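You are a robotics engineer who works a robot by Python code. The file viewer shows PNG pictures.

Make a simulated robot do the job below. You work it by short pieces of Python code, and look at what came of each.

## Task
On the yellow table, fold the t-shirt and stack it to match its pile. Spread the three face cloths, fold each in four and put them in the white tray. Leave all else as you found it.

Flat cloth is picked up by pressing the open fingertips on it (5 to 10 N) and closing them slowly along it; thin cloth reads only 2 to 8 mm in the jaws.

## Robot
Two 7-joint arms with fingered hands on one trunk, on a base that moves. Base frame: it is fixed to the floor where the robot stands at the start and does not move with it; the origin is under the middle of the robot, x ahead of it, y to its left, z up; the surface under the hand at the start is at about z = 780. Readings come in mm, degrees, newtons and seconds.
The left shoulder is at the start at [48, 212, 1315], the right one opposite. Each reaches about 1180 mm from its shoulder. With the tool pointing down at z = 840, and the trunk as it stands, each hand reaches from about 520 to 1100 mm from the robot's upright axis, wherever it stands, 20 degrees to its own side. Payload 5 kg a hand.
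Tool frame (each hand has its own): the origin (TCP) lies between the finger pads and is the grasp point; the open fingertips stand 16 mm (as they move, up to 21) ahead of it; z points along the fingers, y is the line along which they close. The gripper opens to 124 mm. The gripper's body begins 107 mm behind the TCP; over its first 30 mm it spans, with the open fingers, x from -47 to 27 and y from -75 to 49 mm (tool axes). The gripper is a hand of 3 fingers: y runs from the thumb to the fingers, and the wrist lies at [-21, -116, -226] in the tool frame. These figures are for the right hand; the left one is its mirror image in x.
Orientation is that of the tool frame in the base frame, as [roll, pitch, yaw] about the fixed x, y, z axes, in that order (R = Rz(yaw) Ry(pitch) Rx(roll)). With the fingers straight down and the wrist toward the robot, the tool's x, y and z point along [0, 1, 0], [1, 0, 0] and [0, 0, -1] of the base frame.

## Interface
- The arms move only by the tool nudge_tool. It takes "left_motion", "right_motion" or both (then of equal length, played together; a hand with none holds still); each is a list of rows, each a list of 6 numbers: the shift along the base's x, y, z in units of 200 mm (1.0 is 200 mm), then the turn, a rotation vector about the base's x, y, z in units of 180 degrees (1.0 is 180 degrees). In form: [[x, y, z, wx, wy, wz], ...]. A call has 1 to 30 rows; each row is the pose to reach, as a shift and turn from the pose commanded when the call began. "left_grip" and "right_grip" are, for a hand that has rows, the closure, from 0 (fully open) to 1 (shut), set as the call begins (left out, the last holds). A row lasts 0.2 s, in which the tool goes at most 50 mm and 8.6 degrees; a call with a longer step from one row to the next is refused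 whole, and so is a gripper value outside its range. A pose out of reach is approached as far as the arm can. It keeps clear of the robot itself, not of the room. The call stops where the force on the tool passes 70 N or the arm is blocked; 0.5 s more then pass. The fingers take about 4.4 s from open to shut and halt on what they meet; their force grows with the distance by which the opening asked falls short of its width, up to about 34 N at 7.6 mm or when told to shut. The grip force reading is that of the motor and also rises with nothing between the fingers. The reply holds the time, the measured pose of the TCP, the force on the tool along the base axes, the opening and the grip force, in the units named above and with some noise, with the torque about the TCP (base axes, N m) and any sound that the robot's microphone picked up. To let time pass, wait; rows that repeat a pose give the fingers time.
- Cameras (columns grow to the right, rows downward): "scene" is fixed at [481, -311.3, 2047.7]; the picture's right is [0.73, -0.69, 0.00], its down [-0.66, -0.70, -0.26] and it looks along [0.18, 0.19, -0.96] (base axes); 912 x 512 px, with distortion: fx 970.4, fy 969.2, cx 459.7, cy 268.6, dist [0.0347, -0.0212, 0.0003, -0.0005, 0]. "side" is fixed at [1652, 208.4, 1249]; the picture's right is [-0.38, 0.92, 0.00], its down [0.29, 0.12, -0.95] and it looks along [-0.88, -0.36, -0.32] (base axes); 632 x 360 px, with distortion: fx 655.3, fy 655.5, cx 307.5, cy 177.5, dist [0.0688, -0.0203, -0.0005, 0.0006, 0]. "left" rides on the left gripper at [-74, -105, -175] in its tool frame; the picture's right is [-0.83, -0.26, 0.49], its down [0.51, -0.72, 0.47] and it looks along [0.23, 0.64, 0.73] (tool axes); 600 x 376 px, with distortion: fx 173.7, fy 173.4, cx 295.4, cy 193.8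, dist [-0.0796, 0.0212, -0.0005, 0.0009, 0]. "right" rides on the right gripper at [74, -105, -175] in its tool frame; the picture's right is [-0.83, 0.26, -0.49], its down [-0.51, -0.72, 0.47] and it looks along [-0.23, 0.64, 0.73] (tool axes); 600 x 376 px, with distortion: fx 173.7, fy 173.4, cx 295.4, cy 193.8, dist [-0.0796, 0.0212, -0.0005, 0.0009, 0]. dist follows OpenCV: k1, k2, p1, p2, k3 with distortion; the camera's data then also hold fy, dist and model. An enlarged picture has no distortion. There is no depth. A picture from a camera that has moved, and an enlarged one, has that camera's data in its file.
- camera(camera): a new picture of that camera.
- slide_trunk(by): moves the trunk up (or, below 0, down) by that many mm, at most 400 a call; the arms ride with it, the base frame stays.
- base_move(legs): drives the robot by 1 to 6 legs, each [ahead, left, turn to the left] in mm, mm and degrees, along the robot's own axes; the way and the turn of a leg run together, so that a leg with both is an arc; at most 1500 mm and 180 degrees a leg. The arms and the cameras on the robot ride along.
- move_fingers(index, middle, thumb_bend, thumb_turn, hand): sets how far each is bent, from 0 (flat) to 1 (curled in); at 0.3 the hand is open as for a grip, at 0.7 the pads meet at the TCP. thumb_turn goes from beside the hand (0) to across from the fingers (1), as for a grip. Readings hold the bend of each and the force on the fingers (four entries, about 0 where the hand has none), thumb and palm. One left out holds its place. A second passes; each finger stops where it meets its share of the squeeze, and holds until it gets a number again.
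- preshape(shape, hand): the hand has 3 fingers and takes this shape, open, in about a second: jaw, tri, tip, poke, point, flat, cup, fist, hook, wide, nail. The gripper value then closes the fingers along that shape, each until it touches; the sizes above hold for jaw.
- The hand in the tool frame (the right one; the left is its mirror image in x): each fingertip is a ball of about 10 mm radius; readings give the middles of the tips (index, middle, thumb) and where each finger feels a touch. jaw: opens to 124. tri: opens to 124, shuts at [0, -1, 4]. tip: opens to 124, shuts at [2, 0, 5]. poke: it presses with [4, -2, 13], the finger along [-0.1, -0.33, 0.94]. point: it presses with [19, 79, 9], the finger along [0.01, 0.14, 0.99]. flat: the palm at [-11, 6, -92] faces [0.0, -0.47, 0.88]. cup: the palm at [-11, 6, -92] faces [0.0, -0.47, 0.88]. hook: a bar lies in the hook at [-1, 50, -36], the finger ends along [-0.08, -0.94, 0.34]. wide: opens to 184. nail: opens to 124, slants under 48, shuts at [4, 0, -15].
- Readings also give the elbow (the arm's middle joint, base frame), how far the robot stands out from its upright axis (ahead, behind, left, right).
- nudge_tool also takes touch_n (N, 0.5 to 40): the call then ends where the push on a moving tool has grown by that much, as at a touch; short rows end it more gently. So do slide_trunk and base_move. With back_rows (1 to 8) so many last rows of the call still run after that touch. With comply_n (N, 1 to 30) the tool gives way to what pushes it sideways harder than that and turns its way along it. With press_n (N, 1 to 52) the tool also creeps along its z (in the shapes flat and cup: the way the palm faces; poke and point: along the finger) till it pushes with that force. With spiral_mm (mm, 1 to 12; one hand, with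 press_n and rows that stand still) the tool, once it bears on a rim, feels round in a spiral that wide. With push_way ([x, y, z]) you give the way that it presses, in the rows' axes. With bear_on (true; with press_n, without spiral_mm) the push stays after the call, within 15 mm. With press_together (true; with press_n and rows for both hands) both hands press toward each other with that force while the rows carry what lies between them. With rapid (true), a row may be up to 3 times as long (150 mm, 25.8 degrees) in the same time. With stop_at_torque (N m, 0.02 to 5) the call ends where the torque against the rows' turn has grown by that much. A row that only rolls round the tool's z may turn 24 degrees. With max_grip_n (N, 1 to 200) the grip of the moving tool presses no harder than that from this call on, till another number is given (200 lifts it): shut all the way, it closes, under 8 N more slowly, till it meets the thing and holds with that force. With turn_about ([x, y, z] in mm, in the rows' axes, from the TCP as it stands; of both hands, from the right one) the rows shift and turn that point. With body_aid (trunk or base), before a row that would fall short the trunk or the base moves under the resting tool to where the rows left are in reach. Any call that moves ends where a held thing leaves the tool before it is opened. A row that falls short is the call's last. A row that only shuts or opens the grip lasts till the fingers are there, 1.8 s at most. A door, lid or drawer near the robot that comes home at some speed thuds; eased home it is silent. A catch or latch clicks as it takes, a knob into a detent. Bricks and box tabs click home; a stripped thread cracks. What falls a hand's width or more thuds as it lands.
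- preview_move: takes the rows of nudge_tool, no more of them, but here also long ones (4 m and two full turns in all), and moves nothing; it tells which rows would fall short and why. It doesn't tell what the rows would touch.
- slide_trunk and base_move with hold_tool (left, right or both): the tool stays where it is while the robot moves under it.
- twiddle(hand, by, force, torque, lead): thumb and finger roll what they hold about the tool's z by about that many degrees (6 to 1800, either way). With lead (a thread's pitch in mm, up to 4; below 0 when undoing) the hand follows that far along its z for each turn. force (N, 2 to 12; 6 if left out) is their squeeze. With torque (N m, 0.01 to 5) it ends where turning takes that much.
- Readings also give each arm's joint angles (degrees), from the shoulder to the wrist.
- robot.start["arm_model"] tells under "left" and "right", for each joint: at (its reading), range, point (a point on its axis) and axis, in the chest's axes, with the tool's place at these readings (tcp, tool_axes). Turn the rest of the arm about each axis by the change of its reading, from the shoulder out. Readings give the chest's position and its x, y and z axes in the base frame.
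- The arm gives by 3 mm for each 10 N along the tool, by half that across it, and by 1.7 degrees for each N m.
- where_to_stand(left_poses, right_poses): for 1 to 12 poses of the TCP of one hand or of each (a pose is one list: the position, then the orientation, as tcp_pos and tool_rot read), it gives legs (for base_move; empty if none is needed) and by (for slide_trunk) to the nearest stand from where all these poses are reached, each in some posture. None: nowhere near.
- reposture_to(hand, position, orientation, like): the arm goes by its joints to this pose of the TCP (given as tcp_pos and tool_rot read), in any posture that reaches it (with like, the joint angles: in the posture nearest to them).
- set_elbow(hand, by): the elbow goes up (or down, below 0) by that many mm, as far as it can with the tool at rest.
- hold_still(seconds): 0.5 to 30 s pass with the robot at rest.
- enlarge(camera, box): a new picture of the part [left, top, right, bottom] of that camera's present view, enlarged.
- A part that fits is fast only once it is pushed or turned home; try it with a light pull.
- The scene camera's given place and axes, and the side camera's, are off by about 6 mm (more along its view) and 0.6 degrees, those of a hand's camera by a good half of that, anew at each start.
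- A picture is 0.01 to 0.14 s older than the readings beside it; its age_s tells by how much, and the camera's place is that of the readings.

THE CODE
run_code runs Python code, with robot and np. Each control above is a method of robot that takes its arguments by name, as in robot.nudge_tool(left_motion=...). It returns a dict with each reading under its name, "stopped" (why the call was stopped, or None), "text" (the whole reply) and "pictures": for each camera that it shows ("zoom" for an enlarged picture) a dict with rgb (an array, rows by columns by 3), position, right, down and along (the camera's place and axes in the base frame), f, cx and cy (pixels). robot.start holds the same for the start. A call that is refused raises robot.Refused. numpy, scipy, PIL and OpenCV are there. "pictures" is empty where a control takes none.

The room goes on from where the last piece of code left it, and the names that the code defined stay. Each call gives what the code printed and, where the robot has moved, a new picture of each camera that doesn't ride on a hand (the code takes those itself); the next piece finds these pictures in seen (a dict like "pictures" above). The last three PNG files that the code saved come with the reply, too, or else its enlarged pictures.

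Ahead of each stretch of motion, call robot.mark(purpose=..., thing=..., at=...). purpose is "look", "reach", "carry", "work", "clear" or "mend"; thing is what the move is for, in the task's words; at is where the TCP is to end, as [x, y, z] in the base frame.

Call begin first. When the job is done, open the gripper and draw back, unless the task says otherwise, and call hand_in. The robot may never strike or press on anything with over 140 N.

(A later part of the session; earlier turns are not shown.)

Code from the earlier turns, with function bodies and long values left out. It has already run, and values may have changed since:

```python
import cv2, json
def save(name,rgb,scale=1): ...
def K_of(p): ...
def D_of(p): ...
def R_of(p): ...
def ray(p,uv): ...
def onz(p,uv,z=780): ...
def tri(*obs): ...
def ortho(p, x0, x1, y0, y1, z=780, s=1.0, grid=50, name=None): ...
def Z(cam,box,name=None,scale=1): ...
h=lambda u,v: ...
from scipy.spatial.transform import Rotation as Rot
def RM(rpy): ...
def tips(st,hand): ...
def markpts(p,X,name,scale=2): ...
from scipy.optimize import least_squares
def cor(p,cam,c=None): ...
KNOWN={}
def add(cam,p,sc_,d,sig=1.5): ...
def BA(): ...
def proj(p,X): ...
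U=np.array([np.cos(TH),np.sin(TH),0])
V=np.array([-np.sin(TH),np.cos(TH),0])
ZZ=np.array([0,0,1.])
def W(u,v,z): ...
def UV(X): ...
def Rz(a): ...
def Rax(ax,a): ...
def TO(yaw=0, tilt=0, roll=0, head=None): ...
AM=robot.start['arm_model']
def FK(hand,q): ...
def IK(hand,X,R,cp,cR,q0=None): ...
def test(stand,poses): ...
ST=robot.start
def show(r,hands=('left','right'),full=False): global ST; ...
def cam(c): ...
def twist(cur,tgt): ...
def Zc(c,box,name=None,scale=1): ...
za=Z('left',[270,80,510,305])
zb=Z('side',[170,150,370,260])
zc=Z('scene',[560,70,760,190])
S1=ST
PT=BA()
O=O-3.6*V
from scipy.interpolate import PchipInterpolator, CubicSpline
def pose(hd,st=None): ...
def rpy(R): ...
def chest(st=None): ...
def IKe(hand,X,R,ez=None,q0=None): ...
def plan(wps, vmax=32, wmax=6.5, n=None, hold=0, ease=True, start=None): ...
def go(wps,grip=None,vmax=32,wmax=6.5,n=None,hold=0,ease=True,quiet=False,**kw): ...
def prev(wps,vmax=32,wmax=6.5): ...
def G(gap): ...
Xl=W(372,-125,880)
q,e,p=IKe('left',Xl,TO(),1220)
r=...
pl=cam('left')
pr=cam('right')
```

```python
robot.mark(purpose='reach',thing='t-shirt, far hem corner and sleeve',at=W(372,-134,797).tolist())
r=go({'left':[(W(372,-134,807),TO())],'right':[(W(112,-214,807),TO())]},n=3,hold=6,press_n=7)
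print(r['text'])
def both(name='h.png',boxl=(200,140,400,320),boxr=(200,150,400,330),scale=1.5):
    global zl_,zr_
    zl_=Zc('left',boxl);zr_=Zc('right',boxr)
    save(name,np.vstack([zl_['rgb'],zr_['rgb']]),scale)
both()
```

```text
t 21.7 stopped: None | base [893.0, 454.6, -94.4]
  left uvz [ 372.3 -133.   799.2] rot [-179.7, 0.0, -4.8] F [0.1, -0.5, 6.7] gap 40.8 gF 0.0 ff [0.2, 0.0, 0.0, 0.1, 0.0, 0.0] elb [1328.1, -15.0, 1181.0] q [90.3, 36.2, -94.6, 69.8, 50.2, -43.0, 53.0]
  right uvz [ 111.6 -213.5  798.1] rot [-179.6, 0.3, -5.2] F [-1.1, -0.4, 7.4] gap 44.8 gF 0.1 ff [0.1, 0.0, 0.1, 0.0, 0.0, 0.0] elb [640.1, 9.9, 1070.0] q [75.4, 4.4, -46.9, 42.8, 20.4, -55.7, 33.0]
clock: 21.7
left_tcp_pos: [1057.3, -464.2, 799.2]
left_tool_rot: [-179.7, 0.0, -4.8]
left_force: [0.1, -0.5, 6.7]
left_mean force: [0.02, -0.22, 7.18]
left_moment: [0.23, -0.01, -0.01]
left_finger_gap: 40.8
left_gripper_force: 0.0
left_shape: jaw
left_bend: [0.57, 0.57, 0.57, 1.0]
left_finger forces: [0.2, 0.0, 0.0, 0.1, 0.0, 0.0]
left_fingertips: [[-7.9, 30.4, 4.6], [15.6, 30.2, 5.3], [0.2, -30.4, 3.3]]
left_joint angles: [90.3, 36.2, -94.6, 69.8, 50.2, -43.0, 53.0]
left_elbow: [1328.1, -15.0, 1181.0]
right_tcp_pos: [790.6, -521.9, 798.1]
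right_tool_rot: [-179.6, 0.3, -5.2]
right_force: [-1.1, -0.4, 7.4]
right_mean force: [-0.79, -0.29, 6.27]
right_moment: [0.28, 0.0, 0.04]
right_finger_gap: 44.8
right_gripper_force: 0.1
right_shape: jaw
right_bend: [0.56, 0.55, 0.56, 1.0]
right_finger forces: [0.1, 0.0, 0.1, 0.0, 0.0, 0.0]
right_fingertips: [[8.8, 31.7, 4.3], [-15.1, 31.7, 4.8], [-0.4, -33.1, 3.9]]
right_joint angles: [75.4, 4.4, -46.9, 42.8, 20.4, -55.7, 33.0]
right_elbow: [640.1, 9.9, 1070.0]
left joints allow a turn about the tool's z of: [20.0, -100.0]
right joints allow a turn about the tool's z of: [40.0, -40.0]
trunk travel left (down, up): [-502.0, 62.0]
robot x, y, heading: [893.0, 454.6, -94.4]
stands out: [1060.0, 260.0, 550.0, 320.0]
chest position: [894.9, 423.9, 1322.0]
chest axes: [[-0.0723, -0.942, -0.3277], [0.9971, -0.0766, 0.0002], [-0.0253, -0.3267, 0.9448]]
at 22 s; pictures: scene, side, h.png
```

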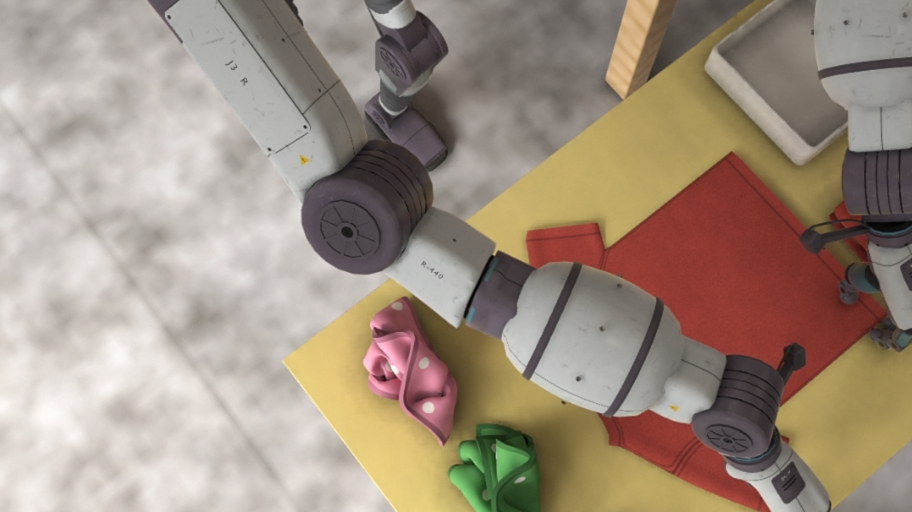

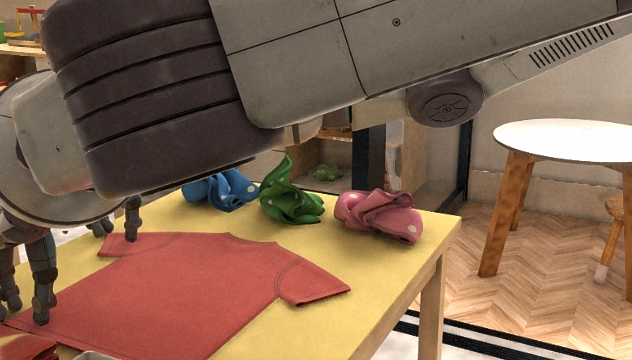

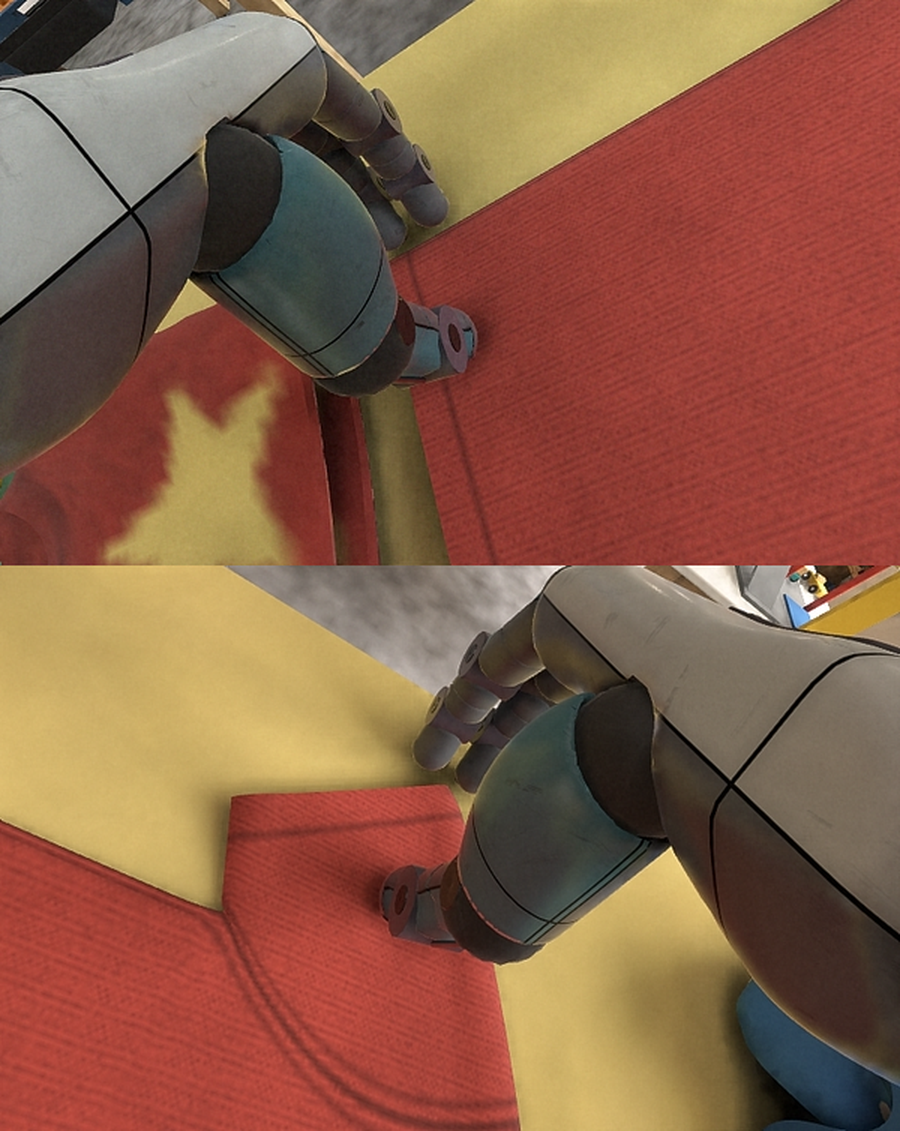

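```python
def contact(hd,r=None):
    r=r or ST
    F=np.array(r[hd+'_force']);M=np.array(r[hd+'_moment'])*1000
    if abs(F[2])<1.5: return None
    d=np.array([-M[1]/F[2],M[0]/F[2],0]);return np.array([d@U,d@V]).round(0)
Xl,_=pose('left');Xr,_=pose('right')
r=go({'left':[(Xl-2*ZZ,TO(0,-4))],'right':[(Xr-2*ZZ,TO(0,-4))]},n=2,hold=3,press_n=7)
print(contact('left'),contact('right'),UV(tips(ST,'left')),UV(tips(ST,'right')))
```

```text
t 23.1 stopped: None | base [893.0, 454.6, -94.4]
  left uvz [ 372.9 -134.8  800.5] rot [-177.3, 0.0, -4.9] F [1.9, -0.6, 8.0] gap 40.8 gF 0.0 ff [8.1, 0.0, 0.0, 0.0, 0.0, 0.0] elb [1320.1, -20.0, 1182.9] q [90.8, 35.1, -94.6, 67.5, 54.6, -44.2, 49.0]
  right uvz [ 111.7 -214.3  799.2] rot [-177.2, -0.3, -5.0] F [-1.9, -0.5, 8.9] gap 45.2 gF 0.0 ff [8.7, 0.1, 0.1, 0.0, 0.0, 0.0] elb [650.0, 2.2, 1081.0] q [77.0, 3.2, -46.0, 39.0, 22.9, -56.2, 30.3]
[ -9. -32.] [ 20. -30.] [[ 363.7 -163.9  794.9]
 [ 388.5 -164.7  793.8]
 [ 372.8 -103.   798.2]] [[ 119.8 -246.1  792.9]
 [  96.6 -245.7  792.8]
 [ 112.8 -180.   796.9]]
at 23 s; pictures: scene, side
```

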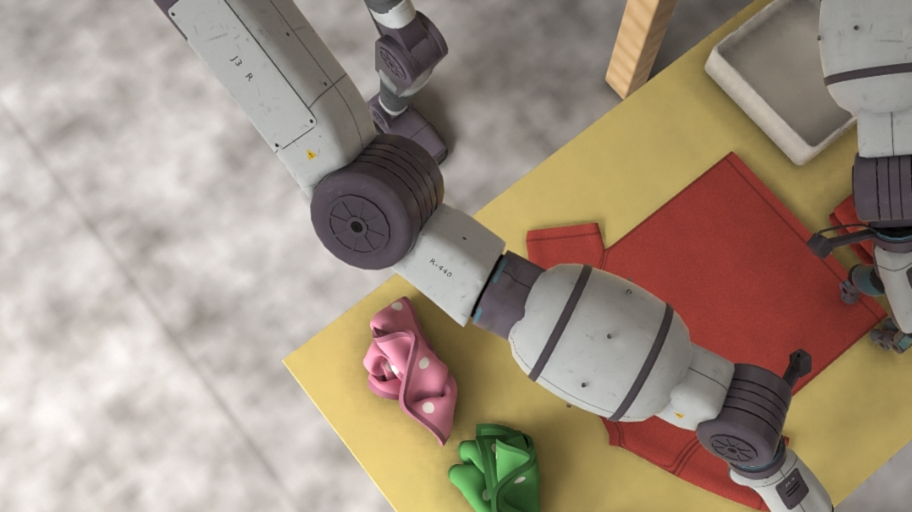

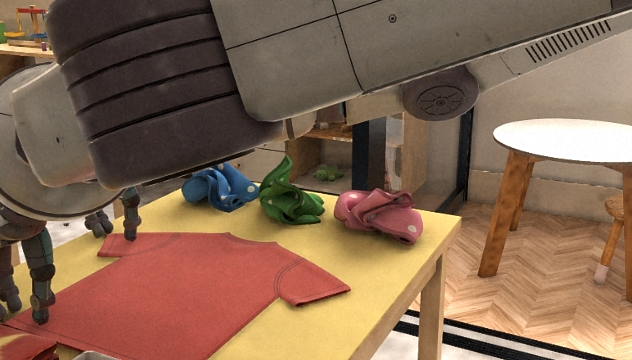

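```python
def rel(d,rv=(0,0,0)): return (np.r_[np.array(d,float)/200,np.array(rv,float)/180]).tolist()
def raw(rows,grip=None,**kw):
    a={hd+'_motion':r for hd,r in rows.items()}
    for hd,g in (grip or {}).items(): a[hd+'_grip']=float(g)
    r=robot.nudge_tool(**a,**kw);show(r,list(rows))
    tail=r['text'].split('chest axes')[-1].split('\n',1)
    if len(tail)>1 and tail[1].strip(): print('  >>',tail[1].strip())
    return r
rv=-2.6*U
rowsL=[rel(V*19*min(1,(i+1)/7)-ZZ*1.2,rv) for i in range(11)]
rowsR=[rel(V*21*min(1,(i+1)/8)-ZZ*1.2,rv) for i in range(11)]
robot.mark(purpose='work',thing='t-shirt: pinch the far edge',at=W(372,-115,798).tolist())
r=raw({'left':rowsL,'right':rowsR},grip={'left':1,'right':1},press_n=7)
print(contact('left'),contact('right'),UV(tips(ST,'left')),UV(tips(ST,'right')))
both(boxl=(240,180,360,290),boxr=(230,190,350,300))
```

```text
t 25.8 stopped: None | base [893.0, 454.7, -94.4]
  left uvz [ 371.3 -114.7  799.9] rot [-179.1, 0.1, -5.3] F [-0.8, -1.3, 5.8] gap 0.0 gF 34.1 ff [0.1, 0.0, 0.0, 0.1, 0.0, 0.1] elb [1341.9, -7.1, 1179.8] q [89.8, 38.1, -94.1, 73.5, 49.1, -44.3, 54.0]
  right uvz [ 111.4 -192.8  798.3] rot [-179.0, -0.2, -5.0] F [-0.6, 1.2, 6.8] gap 0.0 gF 34.0 ff [0.1, 0.0, 0.0, 0.0, 0.1, 0.0] elb [622.0, 24.0, 1051.0] q [72.8, 6.7, -46.5, 49.6, 20.0, -59.1, 34.3]
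[-1. 12.] [ 4. 11.] [[ 361.6 -121.   794.2]
 [ 389.3 -116.7  794.4]
 [ 371.2 -106.   795.7]] [[ 121.5 -198.3  792.5]
 [  97.8 -195.8  793.4]
 [ 111.8 -181.7  794.5]]
at 26 s; pictures: scene, side, h.png
```

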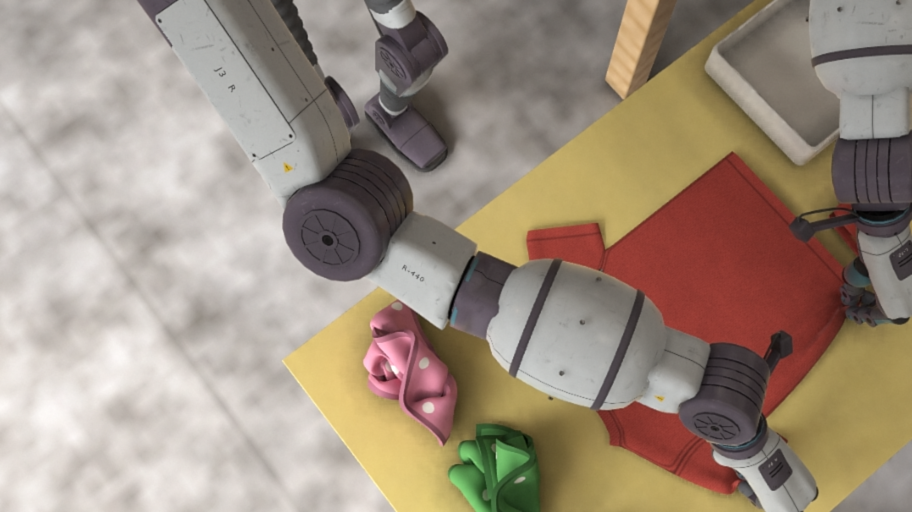

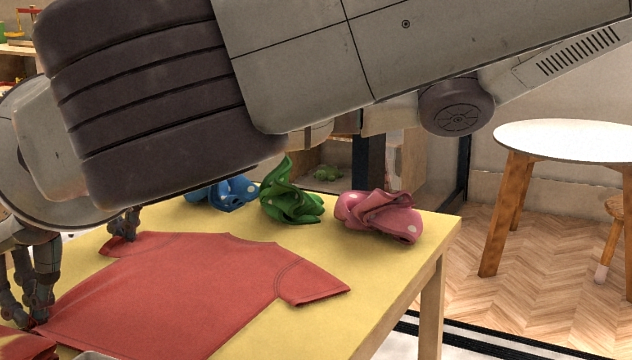

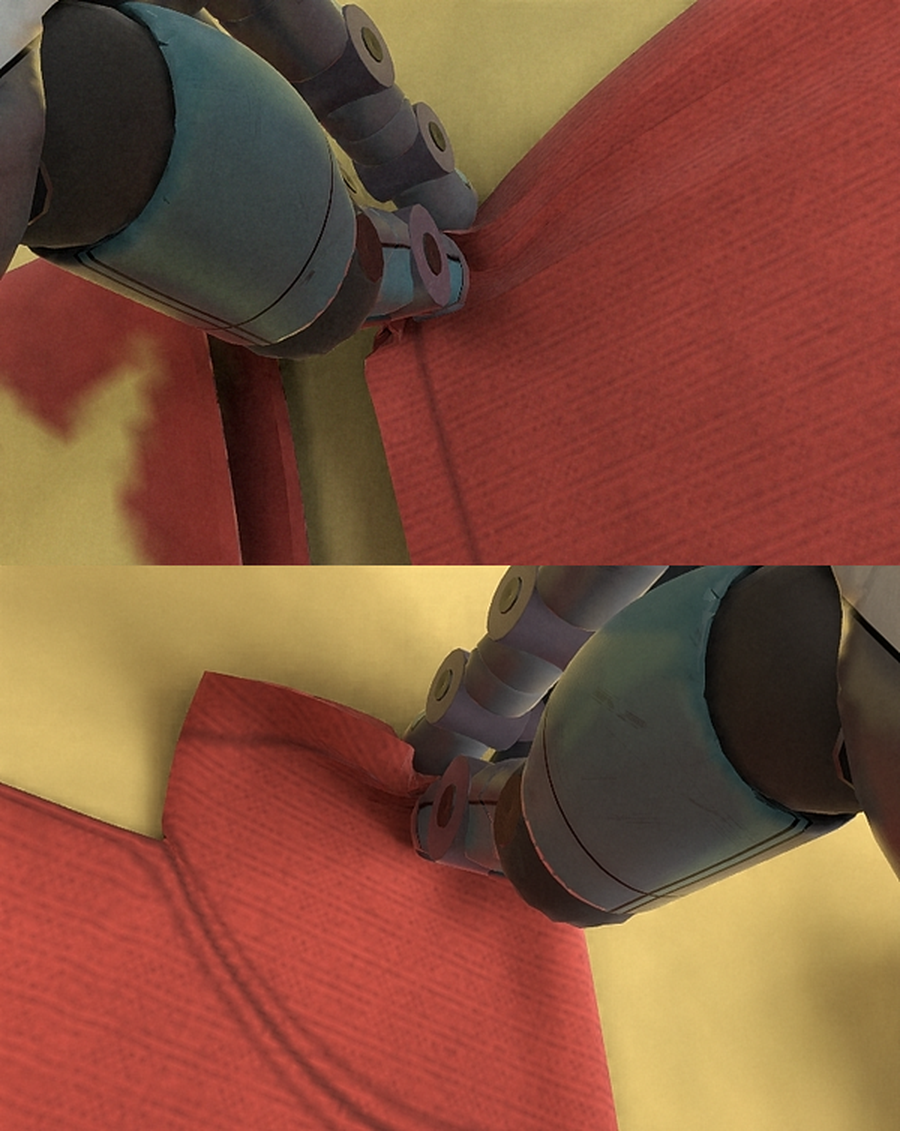

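```python
robot.mark(purpose='work',thing='t-shirt: fold the far side in',at=W(372,-48,812).tolist())
r=go({'left':[(W(371.5,-108,820),TO(0,3)),(W(371.5,-82,838),TO(0,12))],'right':[(W(111.5,-168,850),TO(0,3)),(W(111.5,-82,895),TO(0,12))]},vmax=18)
save('l.png',cam('left')['rgb'],2);save('r.png',cam('right')['rgb'],2)
Z('side',[0,170,360,360],'z1.png',2);
```

```text
t 28.7 stopped: None | base [893.0, 454.6, -94.4]
  left uvz [372.8 -82.4 834. ] rot [168.3, -0.1, -4.8] F [-0.2, -0.2, -0.1] gap 0.0 gF 33.9 ff [0.1, 0.0, 0.1, 0.0, 0.0, 0.0] elb [1398.1, 35.1, 1173.1] q [85.8, 46.0, -90.8, 89.5, 24.6, -45.8, 72.6]
  right uvz [110.8 -82.5 890.6] rot [168.2, 0.0, -5.0] F [-0.2, -0.1, 0.2] gap 0.0 gF 34.3 ff [0.0, 0.0, 0.1, 0.0, 0.1, 0.0] elb [525.0, 107.0, 988.0] q [60.7, 19.2, -46.7, 90.7, 7.6, -72.1, 47.3]
at 30 s; pictures: scene, side, l.png, r.png, z1.png
```

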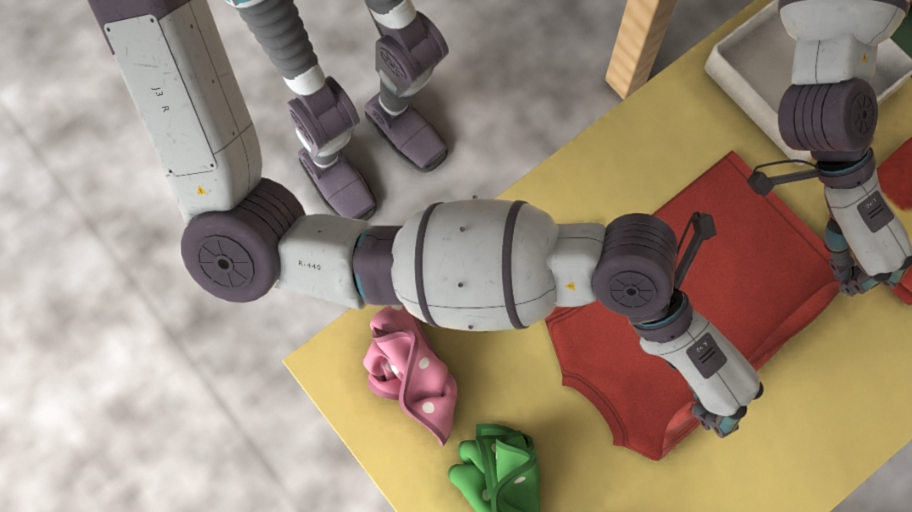

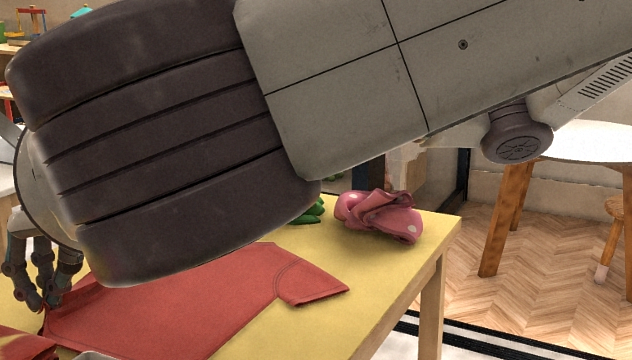

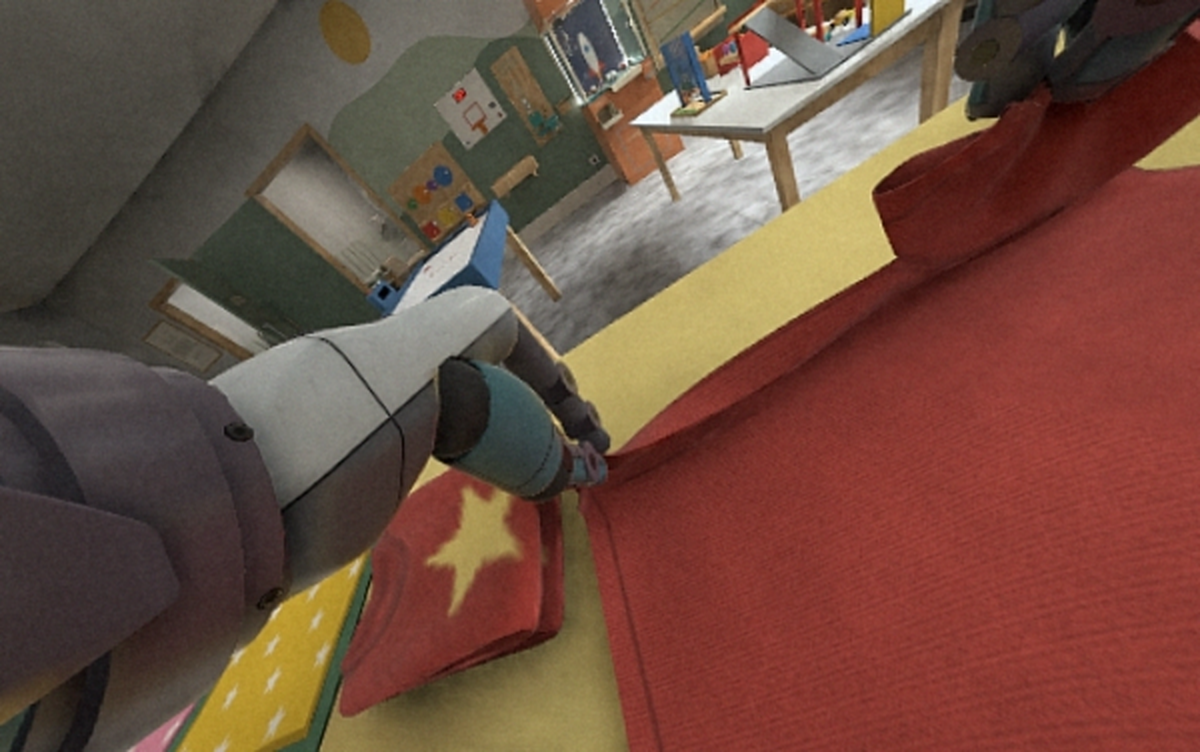

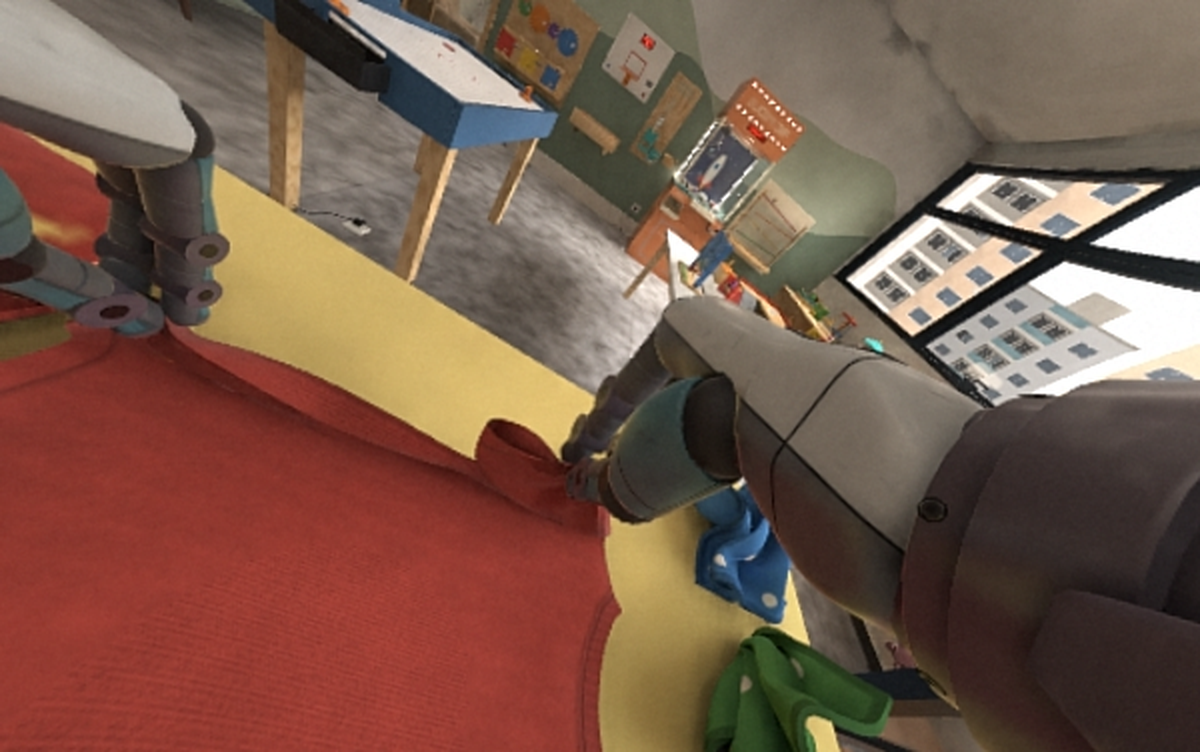

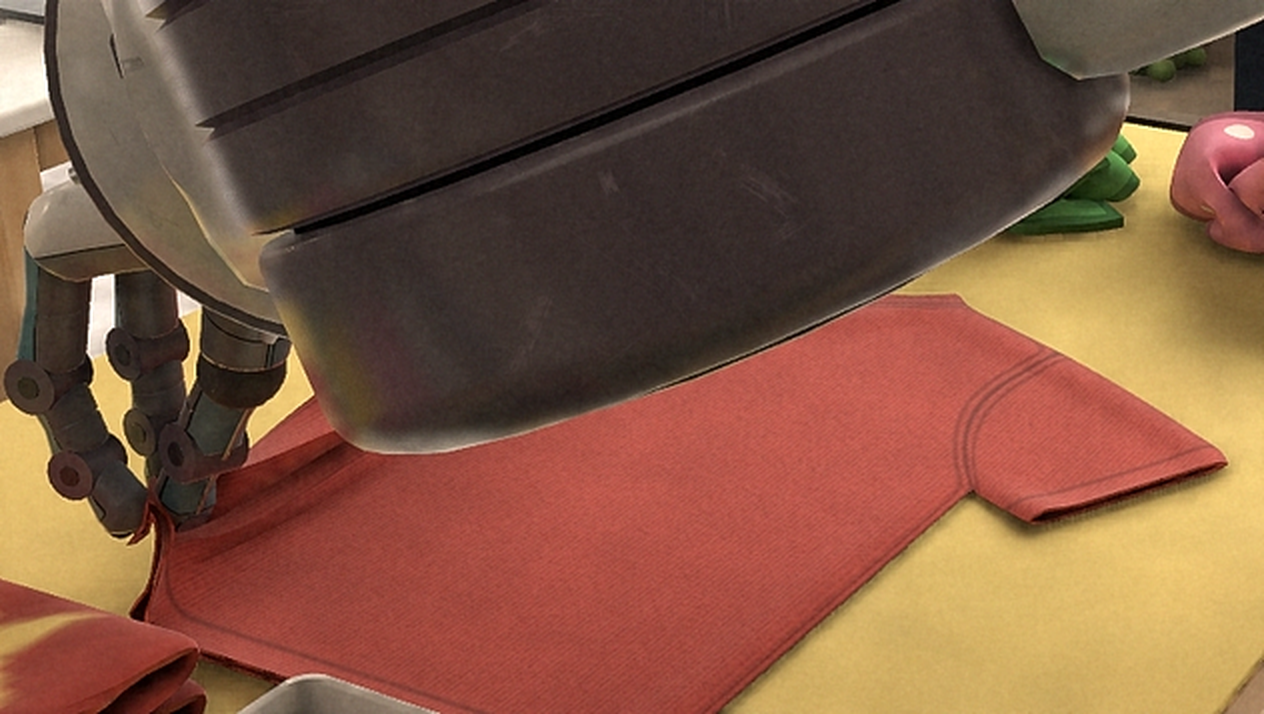

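```python
def IK3(hand,X,R,q3=None):
    cp,cR=chest();m=AM[hand];lo,hi=np.array(m['range']).T
    q0=np.array(ST[hand+'_joint angles'],float)
    if q3 is not None: q0[2]=q3
    Xc=cR.T@(X-cp);Rc=cR.T@R;mid=(lo+hi)/2;hf=(hi-lo)/2
    def f(q):
        x,r,pts=FK(hand,q)
        return np.r_[x-Xc,200*Rot.from_matrix(r@Rc.T).as_rotvec(),0.003*(q-q0),0.1*(q[2]-q0[2]),1.0*((q-mid)/hf)**9]
    s=least_squares(f,np.clip(q0,lo+1,hi-1),bounds=(lo,hi))
    x,r,pts=FK(hand,s.x);pts=cp+pts@cR.T
    e,w=pts[3],pts[5];b=w+(e-w)*0.42
    print(f'{hand:5s} err {np.linalg.norm(f(s.x)[:6]):.1f} q',s.x.round(0),'elbow',UV(e).round(0),'bulge',UV(b).round(0),'wrist',UV(w).round(0))
    return s.x
IK3('right',W(111,30,820),TO(0,30));IK3('right',W(112,212,798),TO());IK3('left',W(372,-48,820),TO(0,35));
```

```text
right err 0.0 q [ 39.  23. -47. 105. -24. -60.  61.] elbow [-237.  537.  900.] bulge [-48. 366. 933.] wrist [ 90. 243. 957.]
right err 0.0 q [ 35.  25. -47. 121.   0. -89.  52.] elbow [-257.  570.  895.] bulge [-55. 430. 970.] wrist [  91.  328. 1023.]
left  err 0.0 q [ 75.  50. -91.  97. -22. -49. 105.] elbow [ 691.  445. 1126.] bulge [ 518.  289. 1017.] wrist [393. 176. 938.]
at 30 s; pictures: none, as the robot has not moved
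```

```python
r=go({'left':[(W(372,-60,834),TO(0,24)),(W(372,-44,819),TO(0,35))],'right':[(W(111,-10,872),TO(0,22)),(W(111,30,821),TO(0,30))]},vmax=18)
def orthoUV(p,u0,u1,v0,v1,z=786,s=1.5,grid=50,name=None):
    # seen from the robot: up = -v (away), left = +u
    Wd=int((u1-u0)*s);H=int((v1-v0)*s)
    uu,vv=np.meshgrid(u1-np.arange(Wd)/s,v0+np.arange(H)/s)
    X=O+uu.reshape(-1,1)*U+vv.reshape(-1,1)*V+z*ZZ
    uv=proj(p,X).reshape(H,Wd,2).astype(np.float32)
    im=cv2.remap(np.ascontiguousarray(p['rgb']).astype(np.uint8),uv[...,0],uv[...,1],cv2.INTER_CUBIC)
    if grid:
        ov=im.copy()
        us=range(int(np.ceil(u0/grid)*grid),int(u1)+1,grid);vs=range(int(np.ceil(v0/grid)*grid),int(v1)+1,grid)
        for u in us: cv2.line(ov,(int((u1-u)*s),0),(int((u1-u)*s),H),(255,255,255),1)
        for v in vs: cv2.line(ov,(0,int((v-v0)*s)),(Wd,int((v-v0)*s)),(255,255,255),1)
        im=cv2.addWeighted(im,0.75,ov,0.25,0)
        for u in us: cv2.putText(im,str(u),(int((u1-u)*s)+2,12),0,0.42,(0,255,255),1)
        for v in vs: cv2.putText(im,str(v),(2,int((v-v0)*s)-2),0,0.42,(0,255,255),1)
    if name: save(name,im)
    return im
def zoomUV(c,u0,u1,v0,v1,z=786,z1=None):
    p=cam(c);pts=[W(u,v,zz) for u in np.linspace(u0,u1,5) for v in np.linspace(v0,v1,5) for zz in (z,z1 or z)]
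    uv=proj(p,pts);uv=uv[uv[:,0]>-5000];H,Wd=p['rgb'].shape[:2]
    b=[max(0,uv[:,0].min()),max(0,uv[:,1].min()),min(Wd,uv[:,0].max()),min(H,uv[:,1].max())]
    return Zc(c,b)
def top(u0=-60,u1=460,v0=-280,v1=280,z=786,s=2,name='top.png',c='scene',grid=50):
    global ztop
    ztop=zoomUV(c,u0,u1,v0,v1,z);return orthoUV(ztop,u0,u1,v0,v1,z,s,grid,name)
top();save('l.png',cam('left')['rgb'],2);save('r.png',cam('right')['rgb'],2)
```

```text
t 36.2 stopped: None | base [893.0, 454.6, -94.4]
  left uvz [371.5 -43.9 818.6] rot [144.9, 0.1, -4.9] F [-0.5, 0.2, -0.8] gap 0.0 gF 34.1 ff [0.0, 0.1, 0.0, 0.0, 0.0, 0.0] elb [1426.1, 103.1, 1100.1] q [68.7, 49.8, -82.5, 97.7, -22.9, -48.1, 100.5]
  right uvz [112.3  30.3 819.9] rot [149.8, 0.0, -4.8] F [-0.3, 0.1, 0.2] gap 0.0 gF 33.7 ff [0.1, 0.1, 0.0, 0.1, 0.0, 0.1] elb [488.0, 238.0, 916.1] q [42.5, 25.4, -51.5, 105.4, -23.7, -61.8, 65.1]
at 36 s; pictures: scene, side, top.png, l.png, r.png
```

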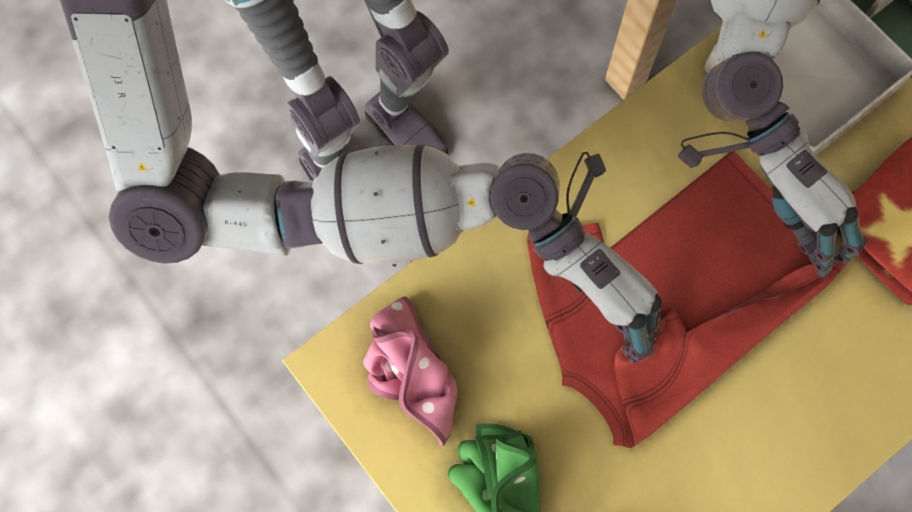

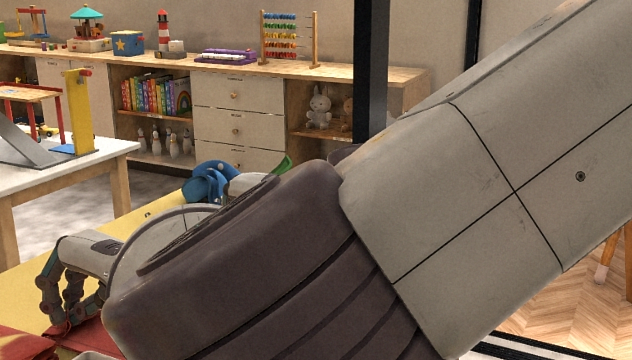

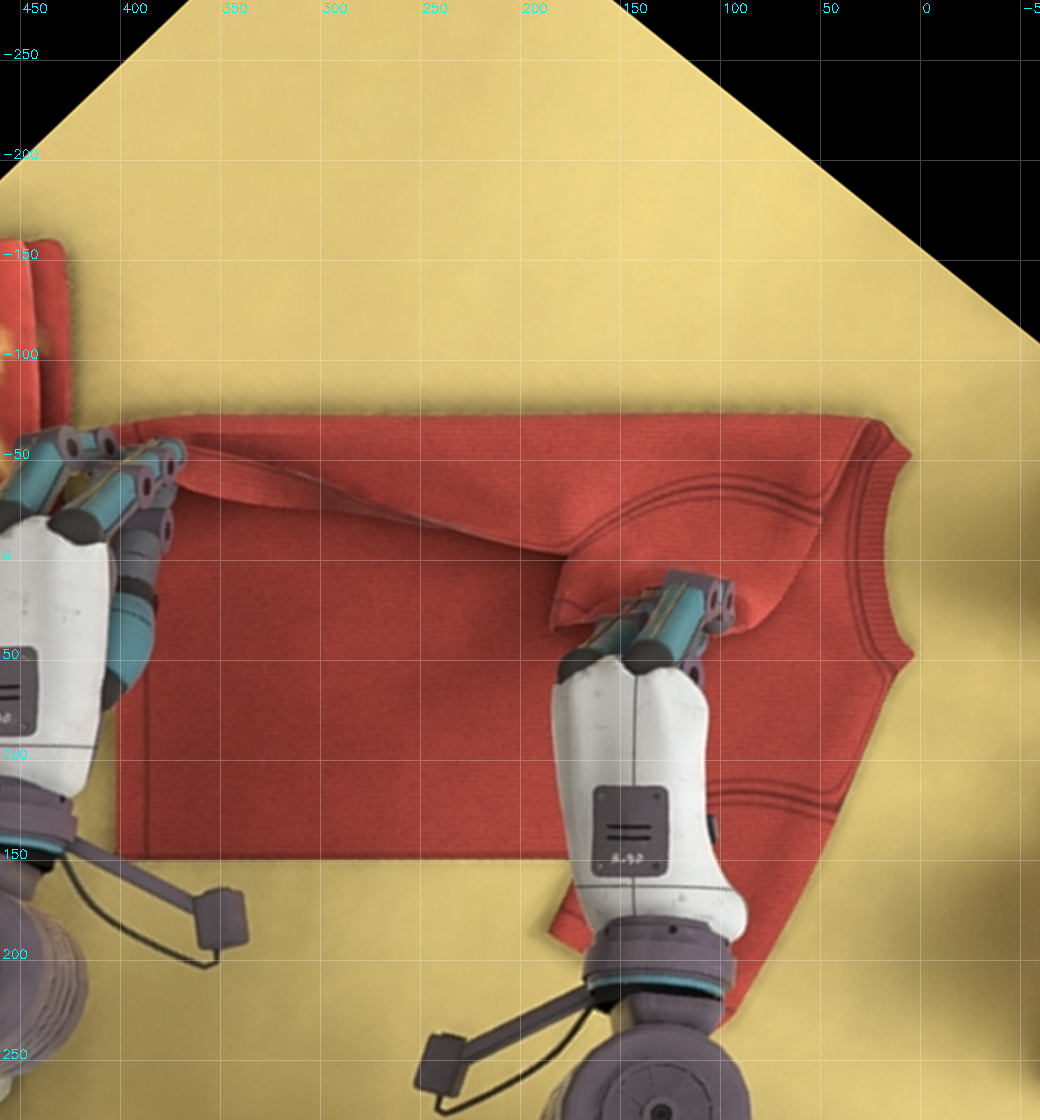

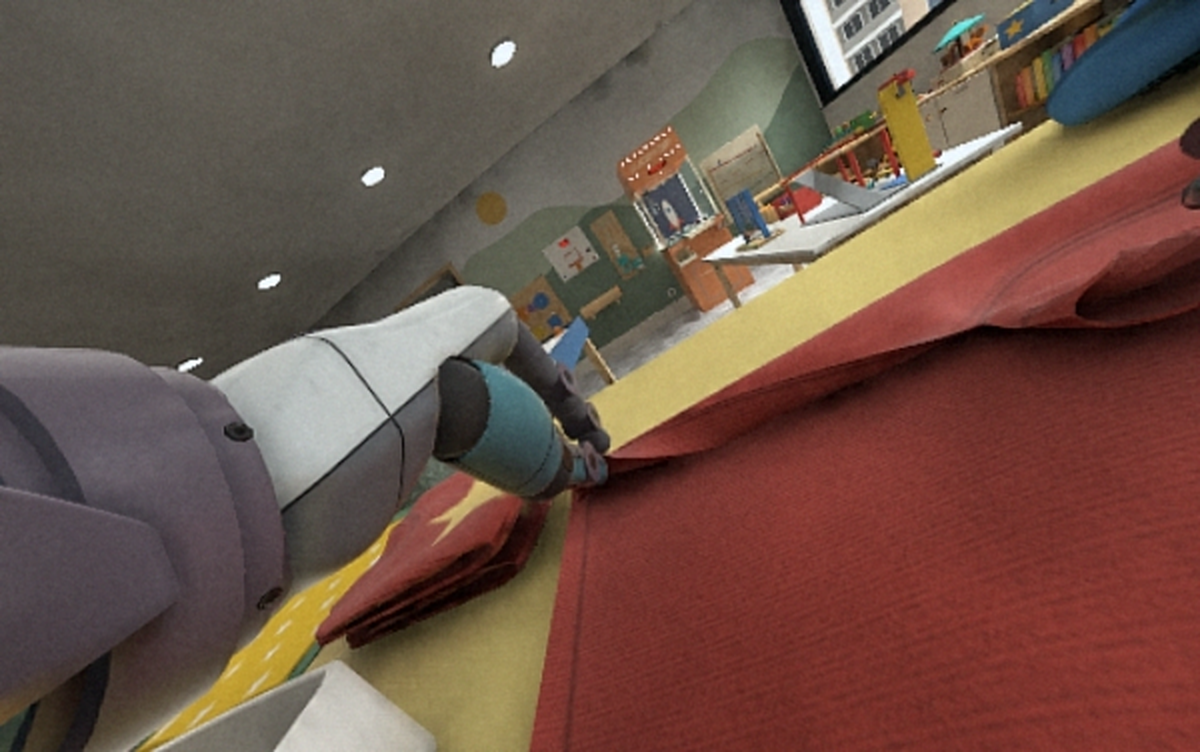

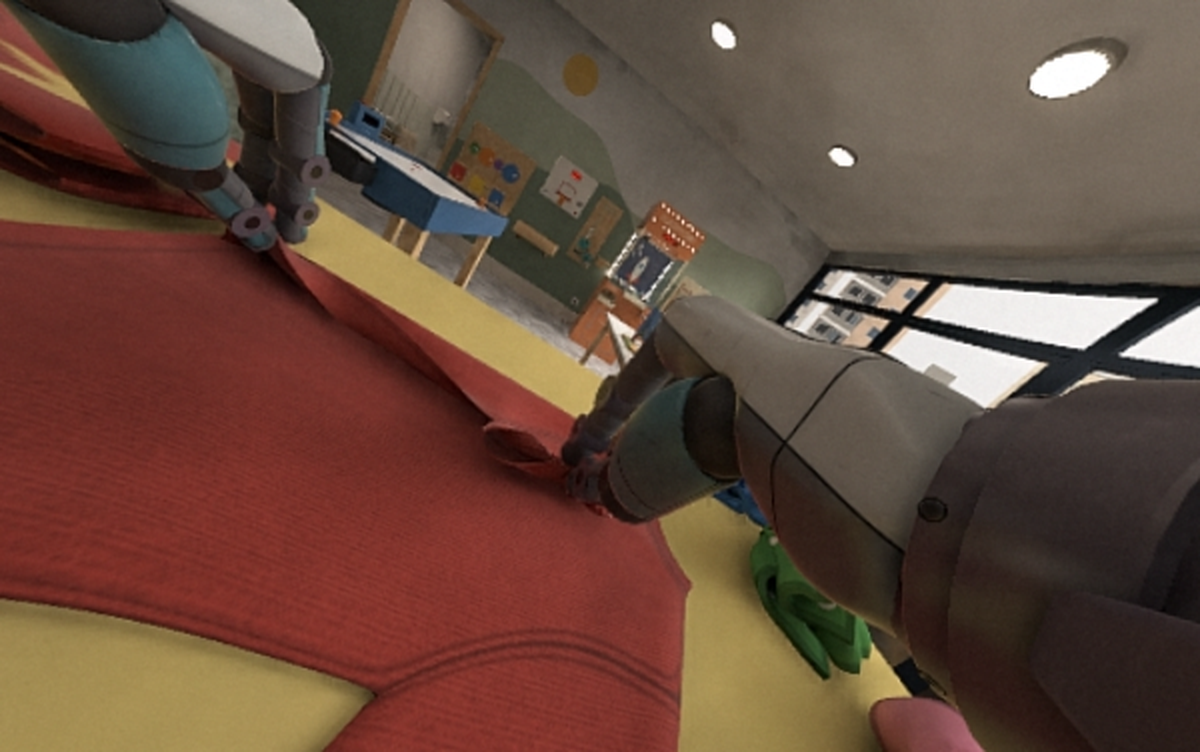

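```python
robot.mark(purpose='clear',thing='t-shirt, far flap',at=W(372,-36,819).tolist())
r=raw({'left':[rel(V*1.5*(i+1)) for i in range(5)],'right':[rel(V*0.6*(i+1)) for i in range(5)]},grip={'left':G(26),'right':G(26)})
top(v0=-150,v1=150);both(boxl=(220,150,420,300),boxr=(90,80,350,290))
```

```text
t 37.6 stopped: None | base [893.0, 454.6, -94.4]
  left uvz [372.  -36.1 818.1] rot [144.9, 0.1, -4.9] F [-0.3, 0.1, -0.5] gap 27.2 gF 0.0 ff [0.0, 0.1, 0.1, 0.1, 0.1, 0.0] elb [1429.9, 108.0, 1100.0] q [68.1, 50.3, -82.3, 98.8, -23.3, -48.6, 100.5]
  right uvz [111.9  32.8 820.2] rot [149.8, 0.0, -4.8] F [0.0, -0.1, 0.0] gap 27.6 gF 0.1 ff [0.1, 0.0, 0.1, 0.0, 0.0, 0.0] elb [487.0, 240.2, 915.0] q [42.2, 25.5, -51.4, 105.8, -23.8, -62.0, 65.0]
at 38 s; pictures: scene, side, top.png, h.png
```

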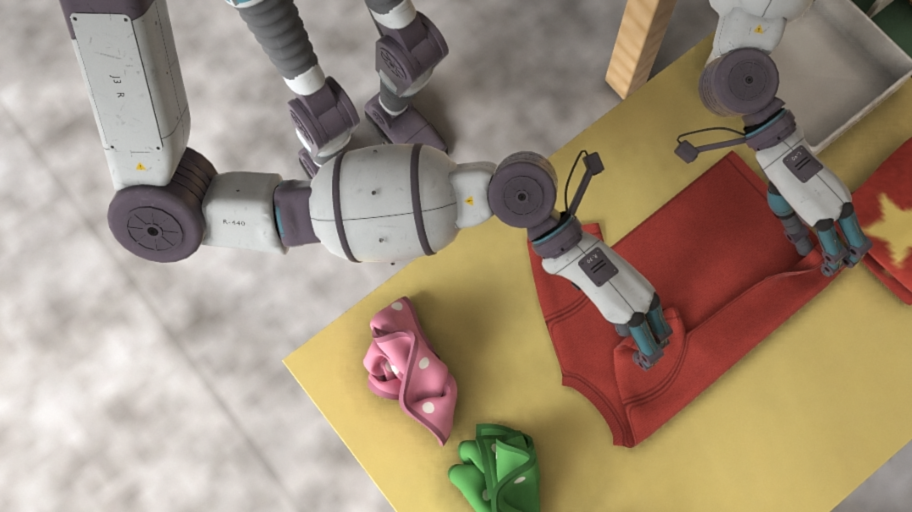

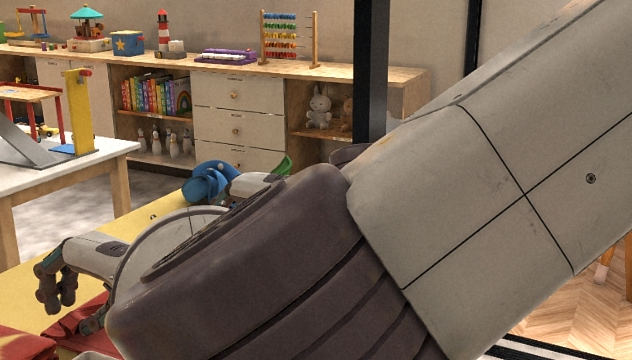

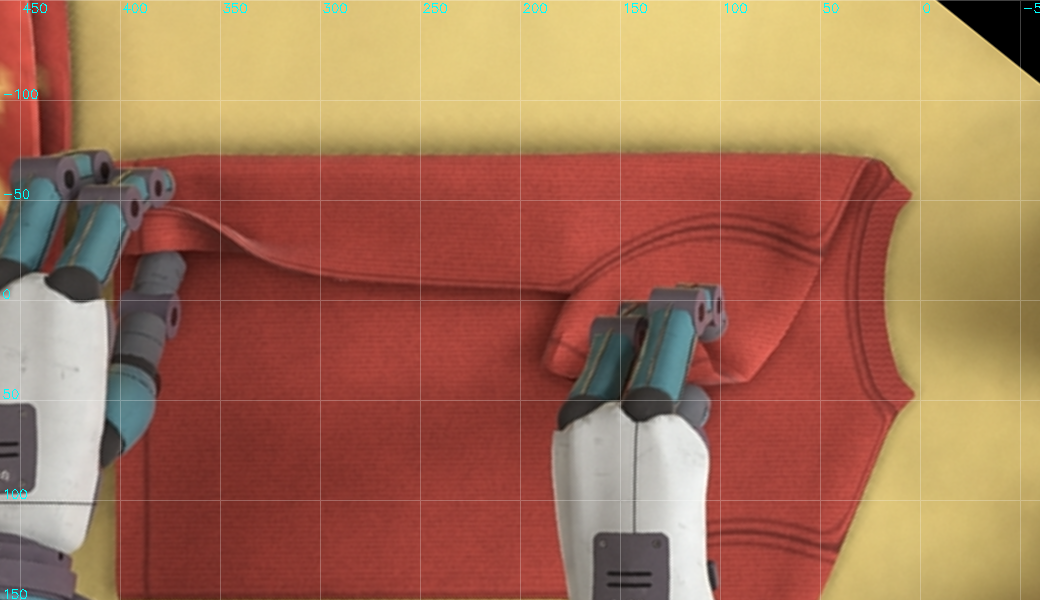

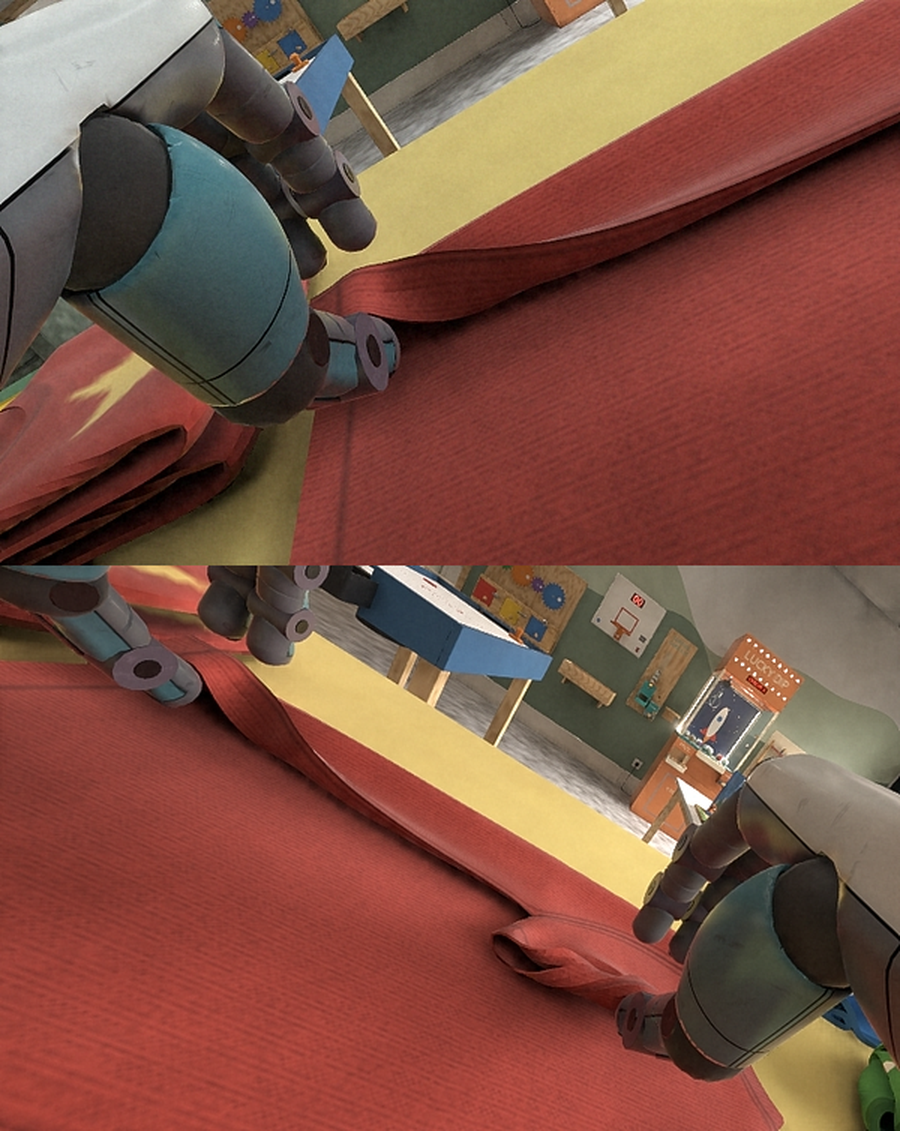

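```python
robot.mark(purpose='work',thing='t-shirt: stroke the far flap flat',at=W(372,25,815).tolist())
r=go({'left':[(W(372,-36,817),TO(0,12)),(W(372,-27,815),TO(0,0)),(W(372,28,815),TO()),(W(372,75,830),TO())],
      'right':[(W(112,22,819),TO(0,10)),(W(112,30,816),TO(0,0)),(W(112,100,816),TO()),(W(116,155,832),TO())]},vmax=14)
top(v0=-150,v1=260);both(boxl=(220,60,560,300),boxr=(40,40,350,290))
```

```text
t 41.5 stopped: None | base [893.0, 454.6, -94.4]
  left uvz [371.9  74.3 830.6] rot [179.8, -0.1, -4.8] F [-0.4, -0.1, -0.3] gap 26.8 gF 0.1 ff [0.0, 0.0, 0.0, 0.0, 0.0, 0.0] elb [1458.0, 87.1, 1191.0] q [85.1, 55.8, -92.5, 109.5, 32.1, -57.3, 72.5]
  right uvz [116.  155.3 832.3] rot [-180.0, 0.1, -4.7] F [-0.2, -0.4, -0.3] gap 27.2 gF 0.0 ff [0.0, 0.1, 0.0, 0.0, 0.0, 0.0] elb [478.9, 220.1, 928.9] q [45.3, 26.4, -49.7, 117.3, 7.7, -90.1, 54.4]
at 41 s; pictures: scene, side, top.png, h.png
```

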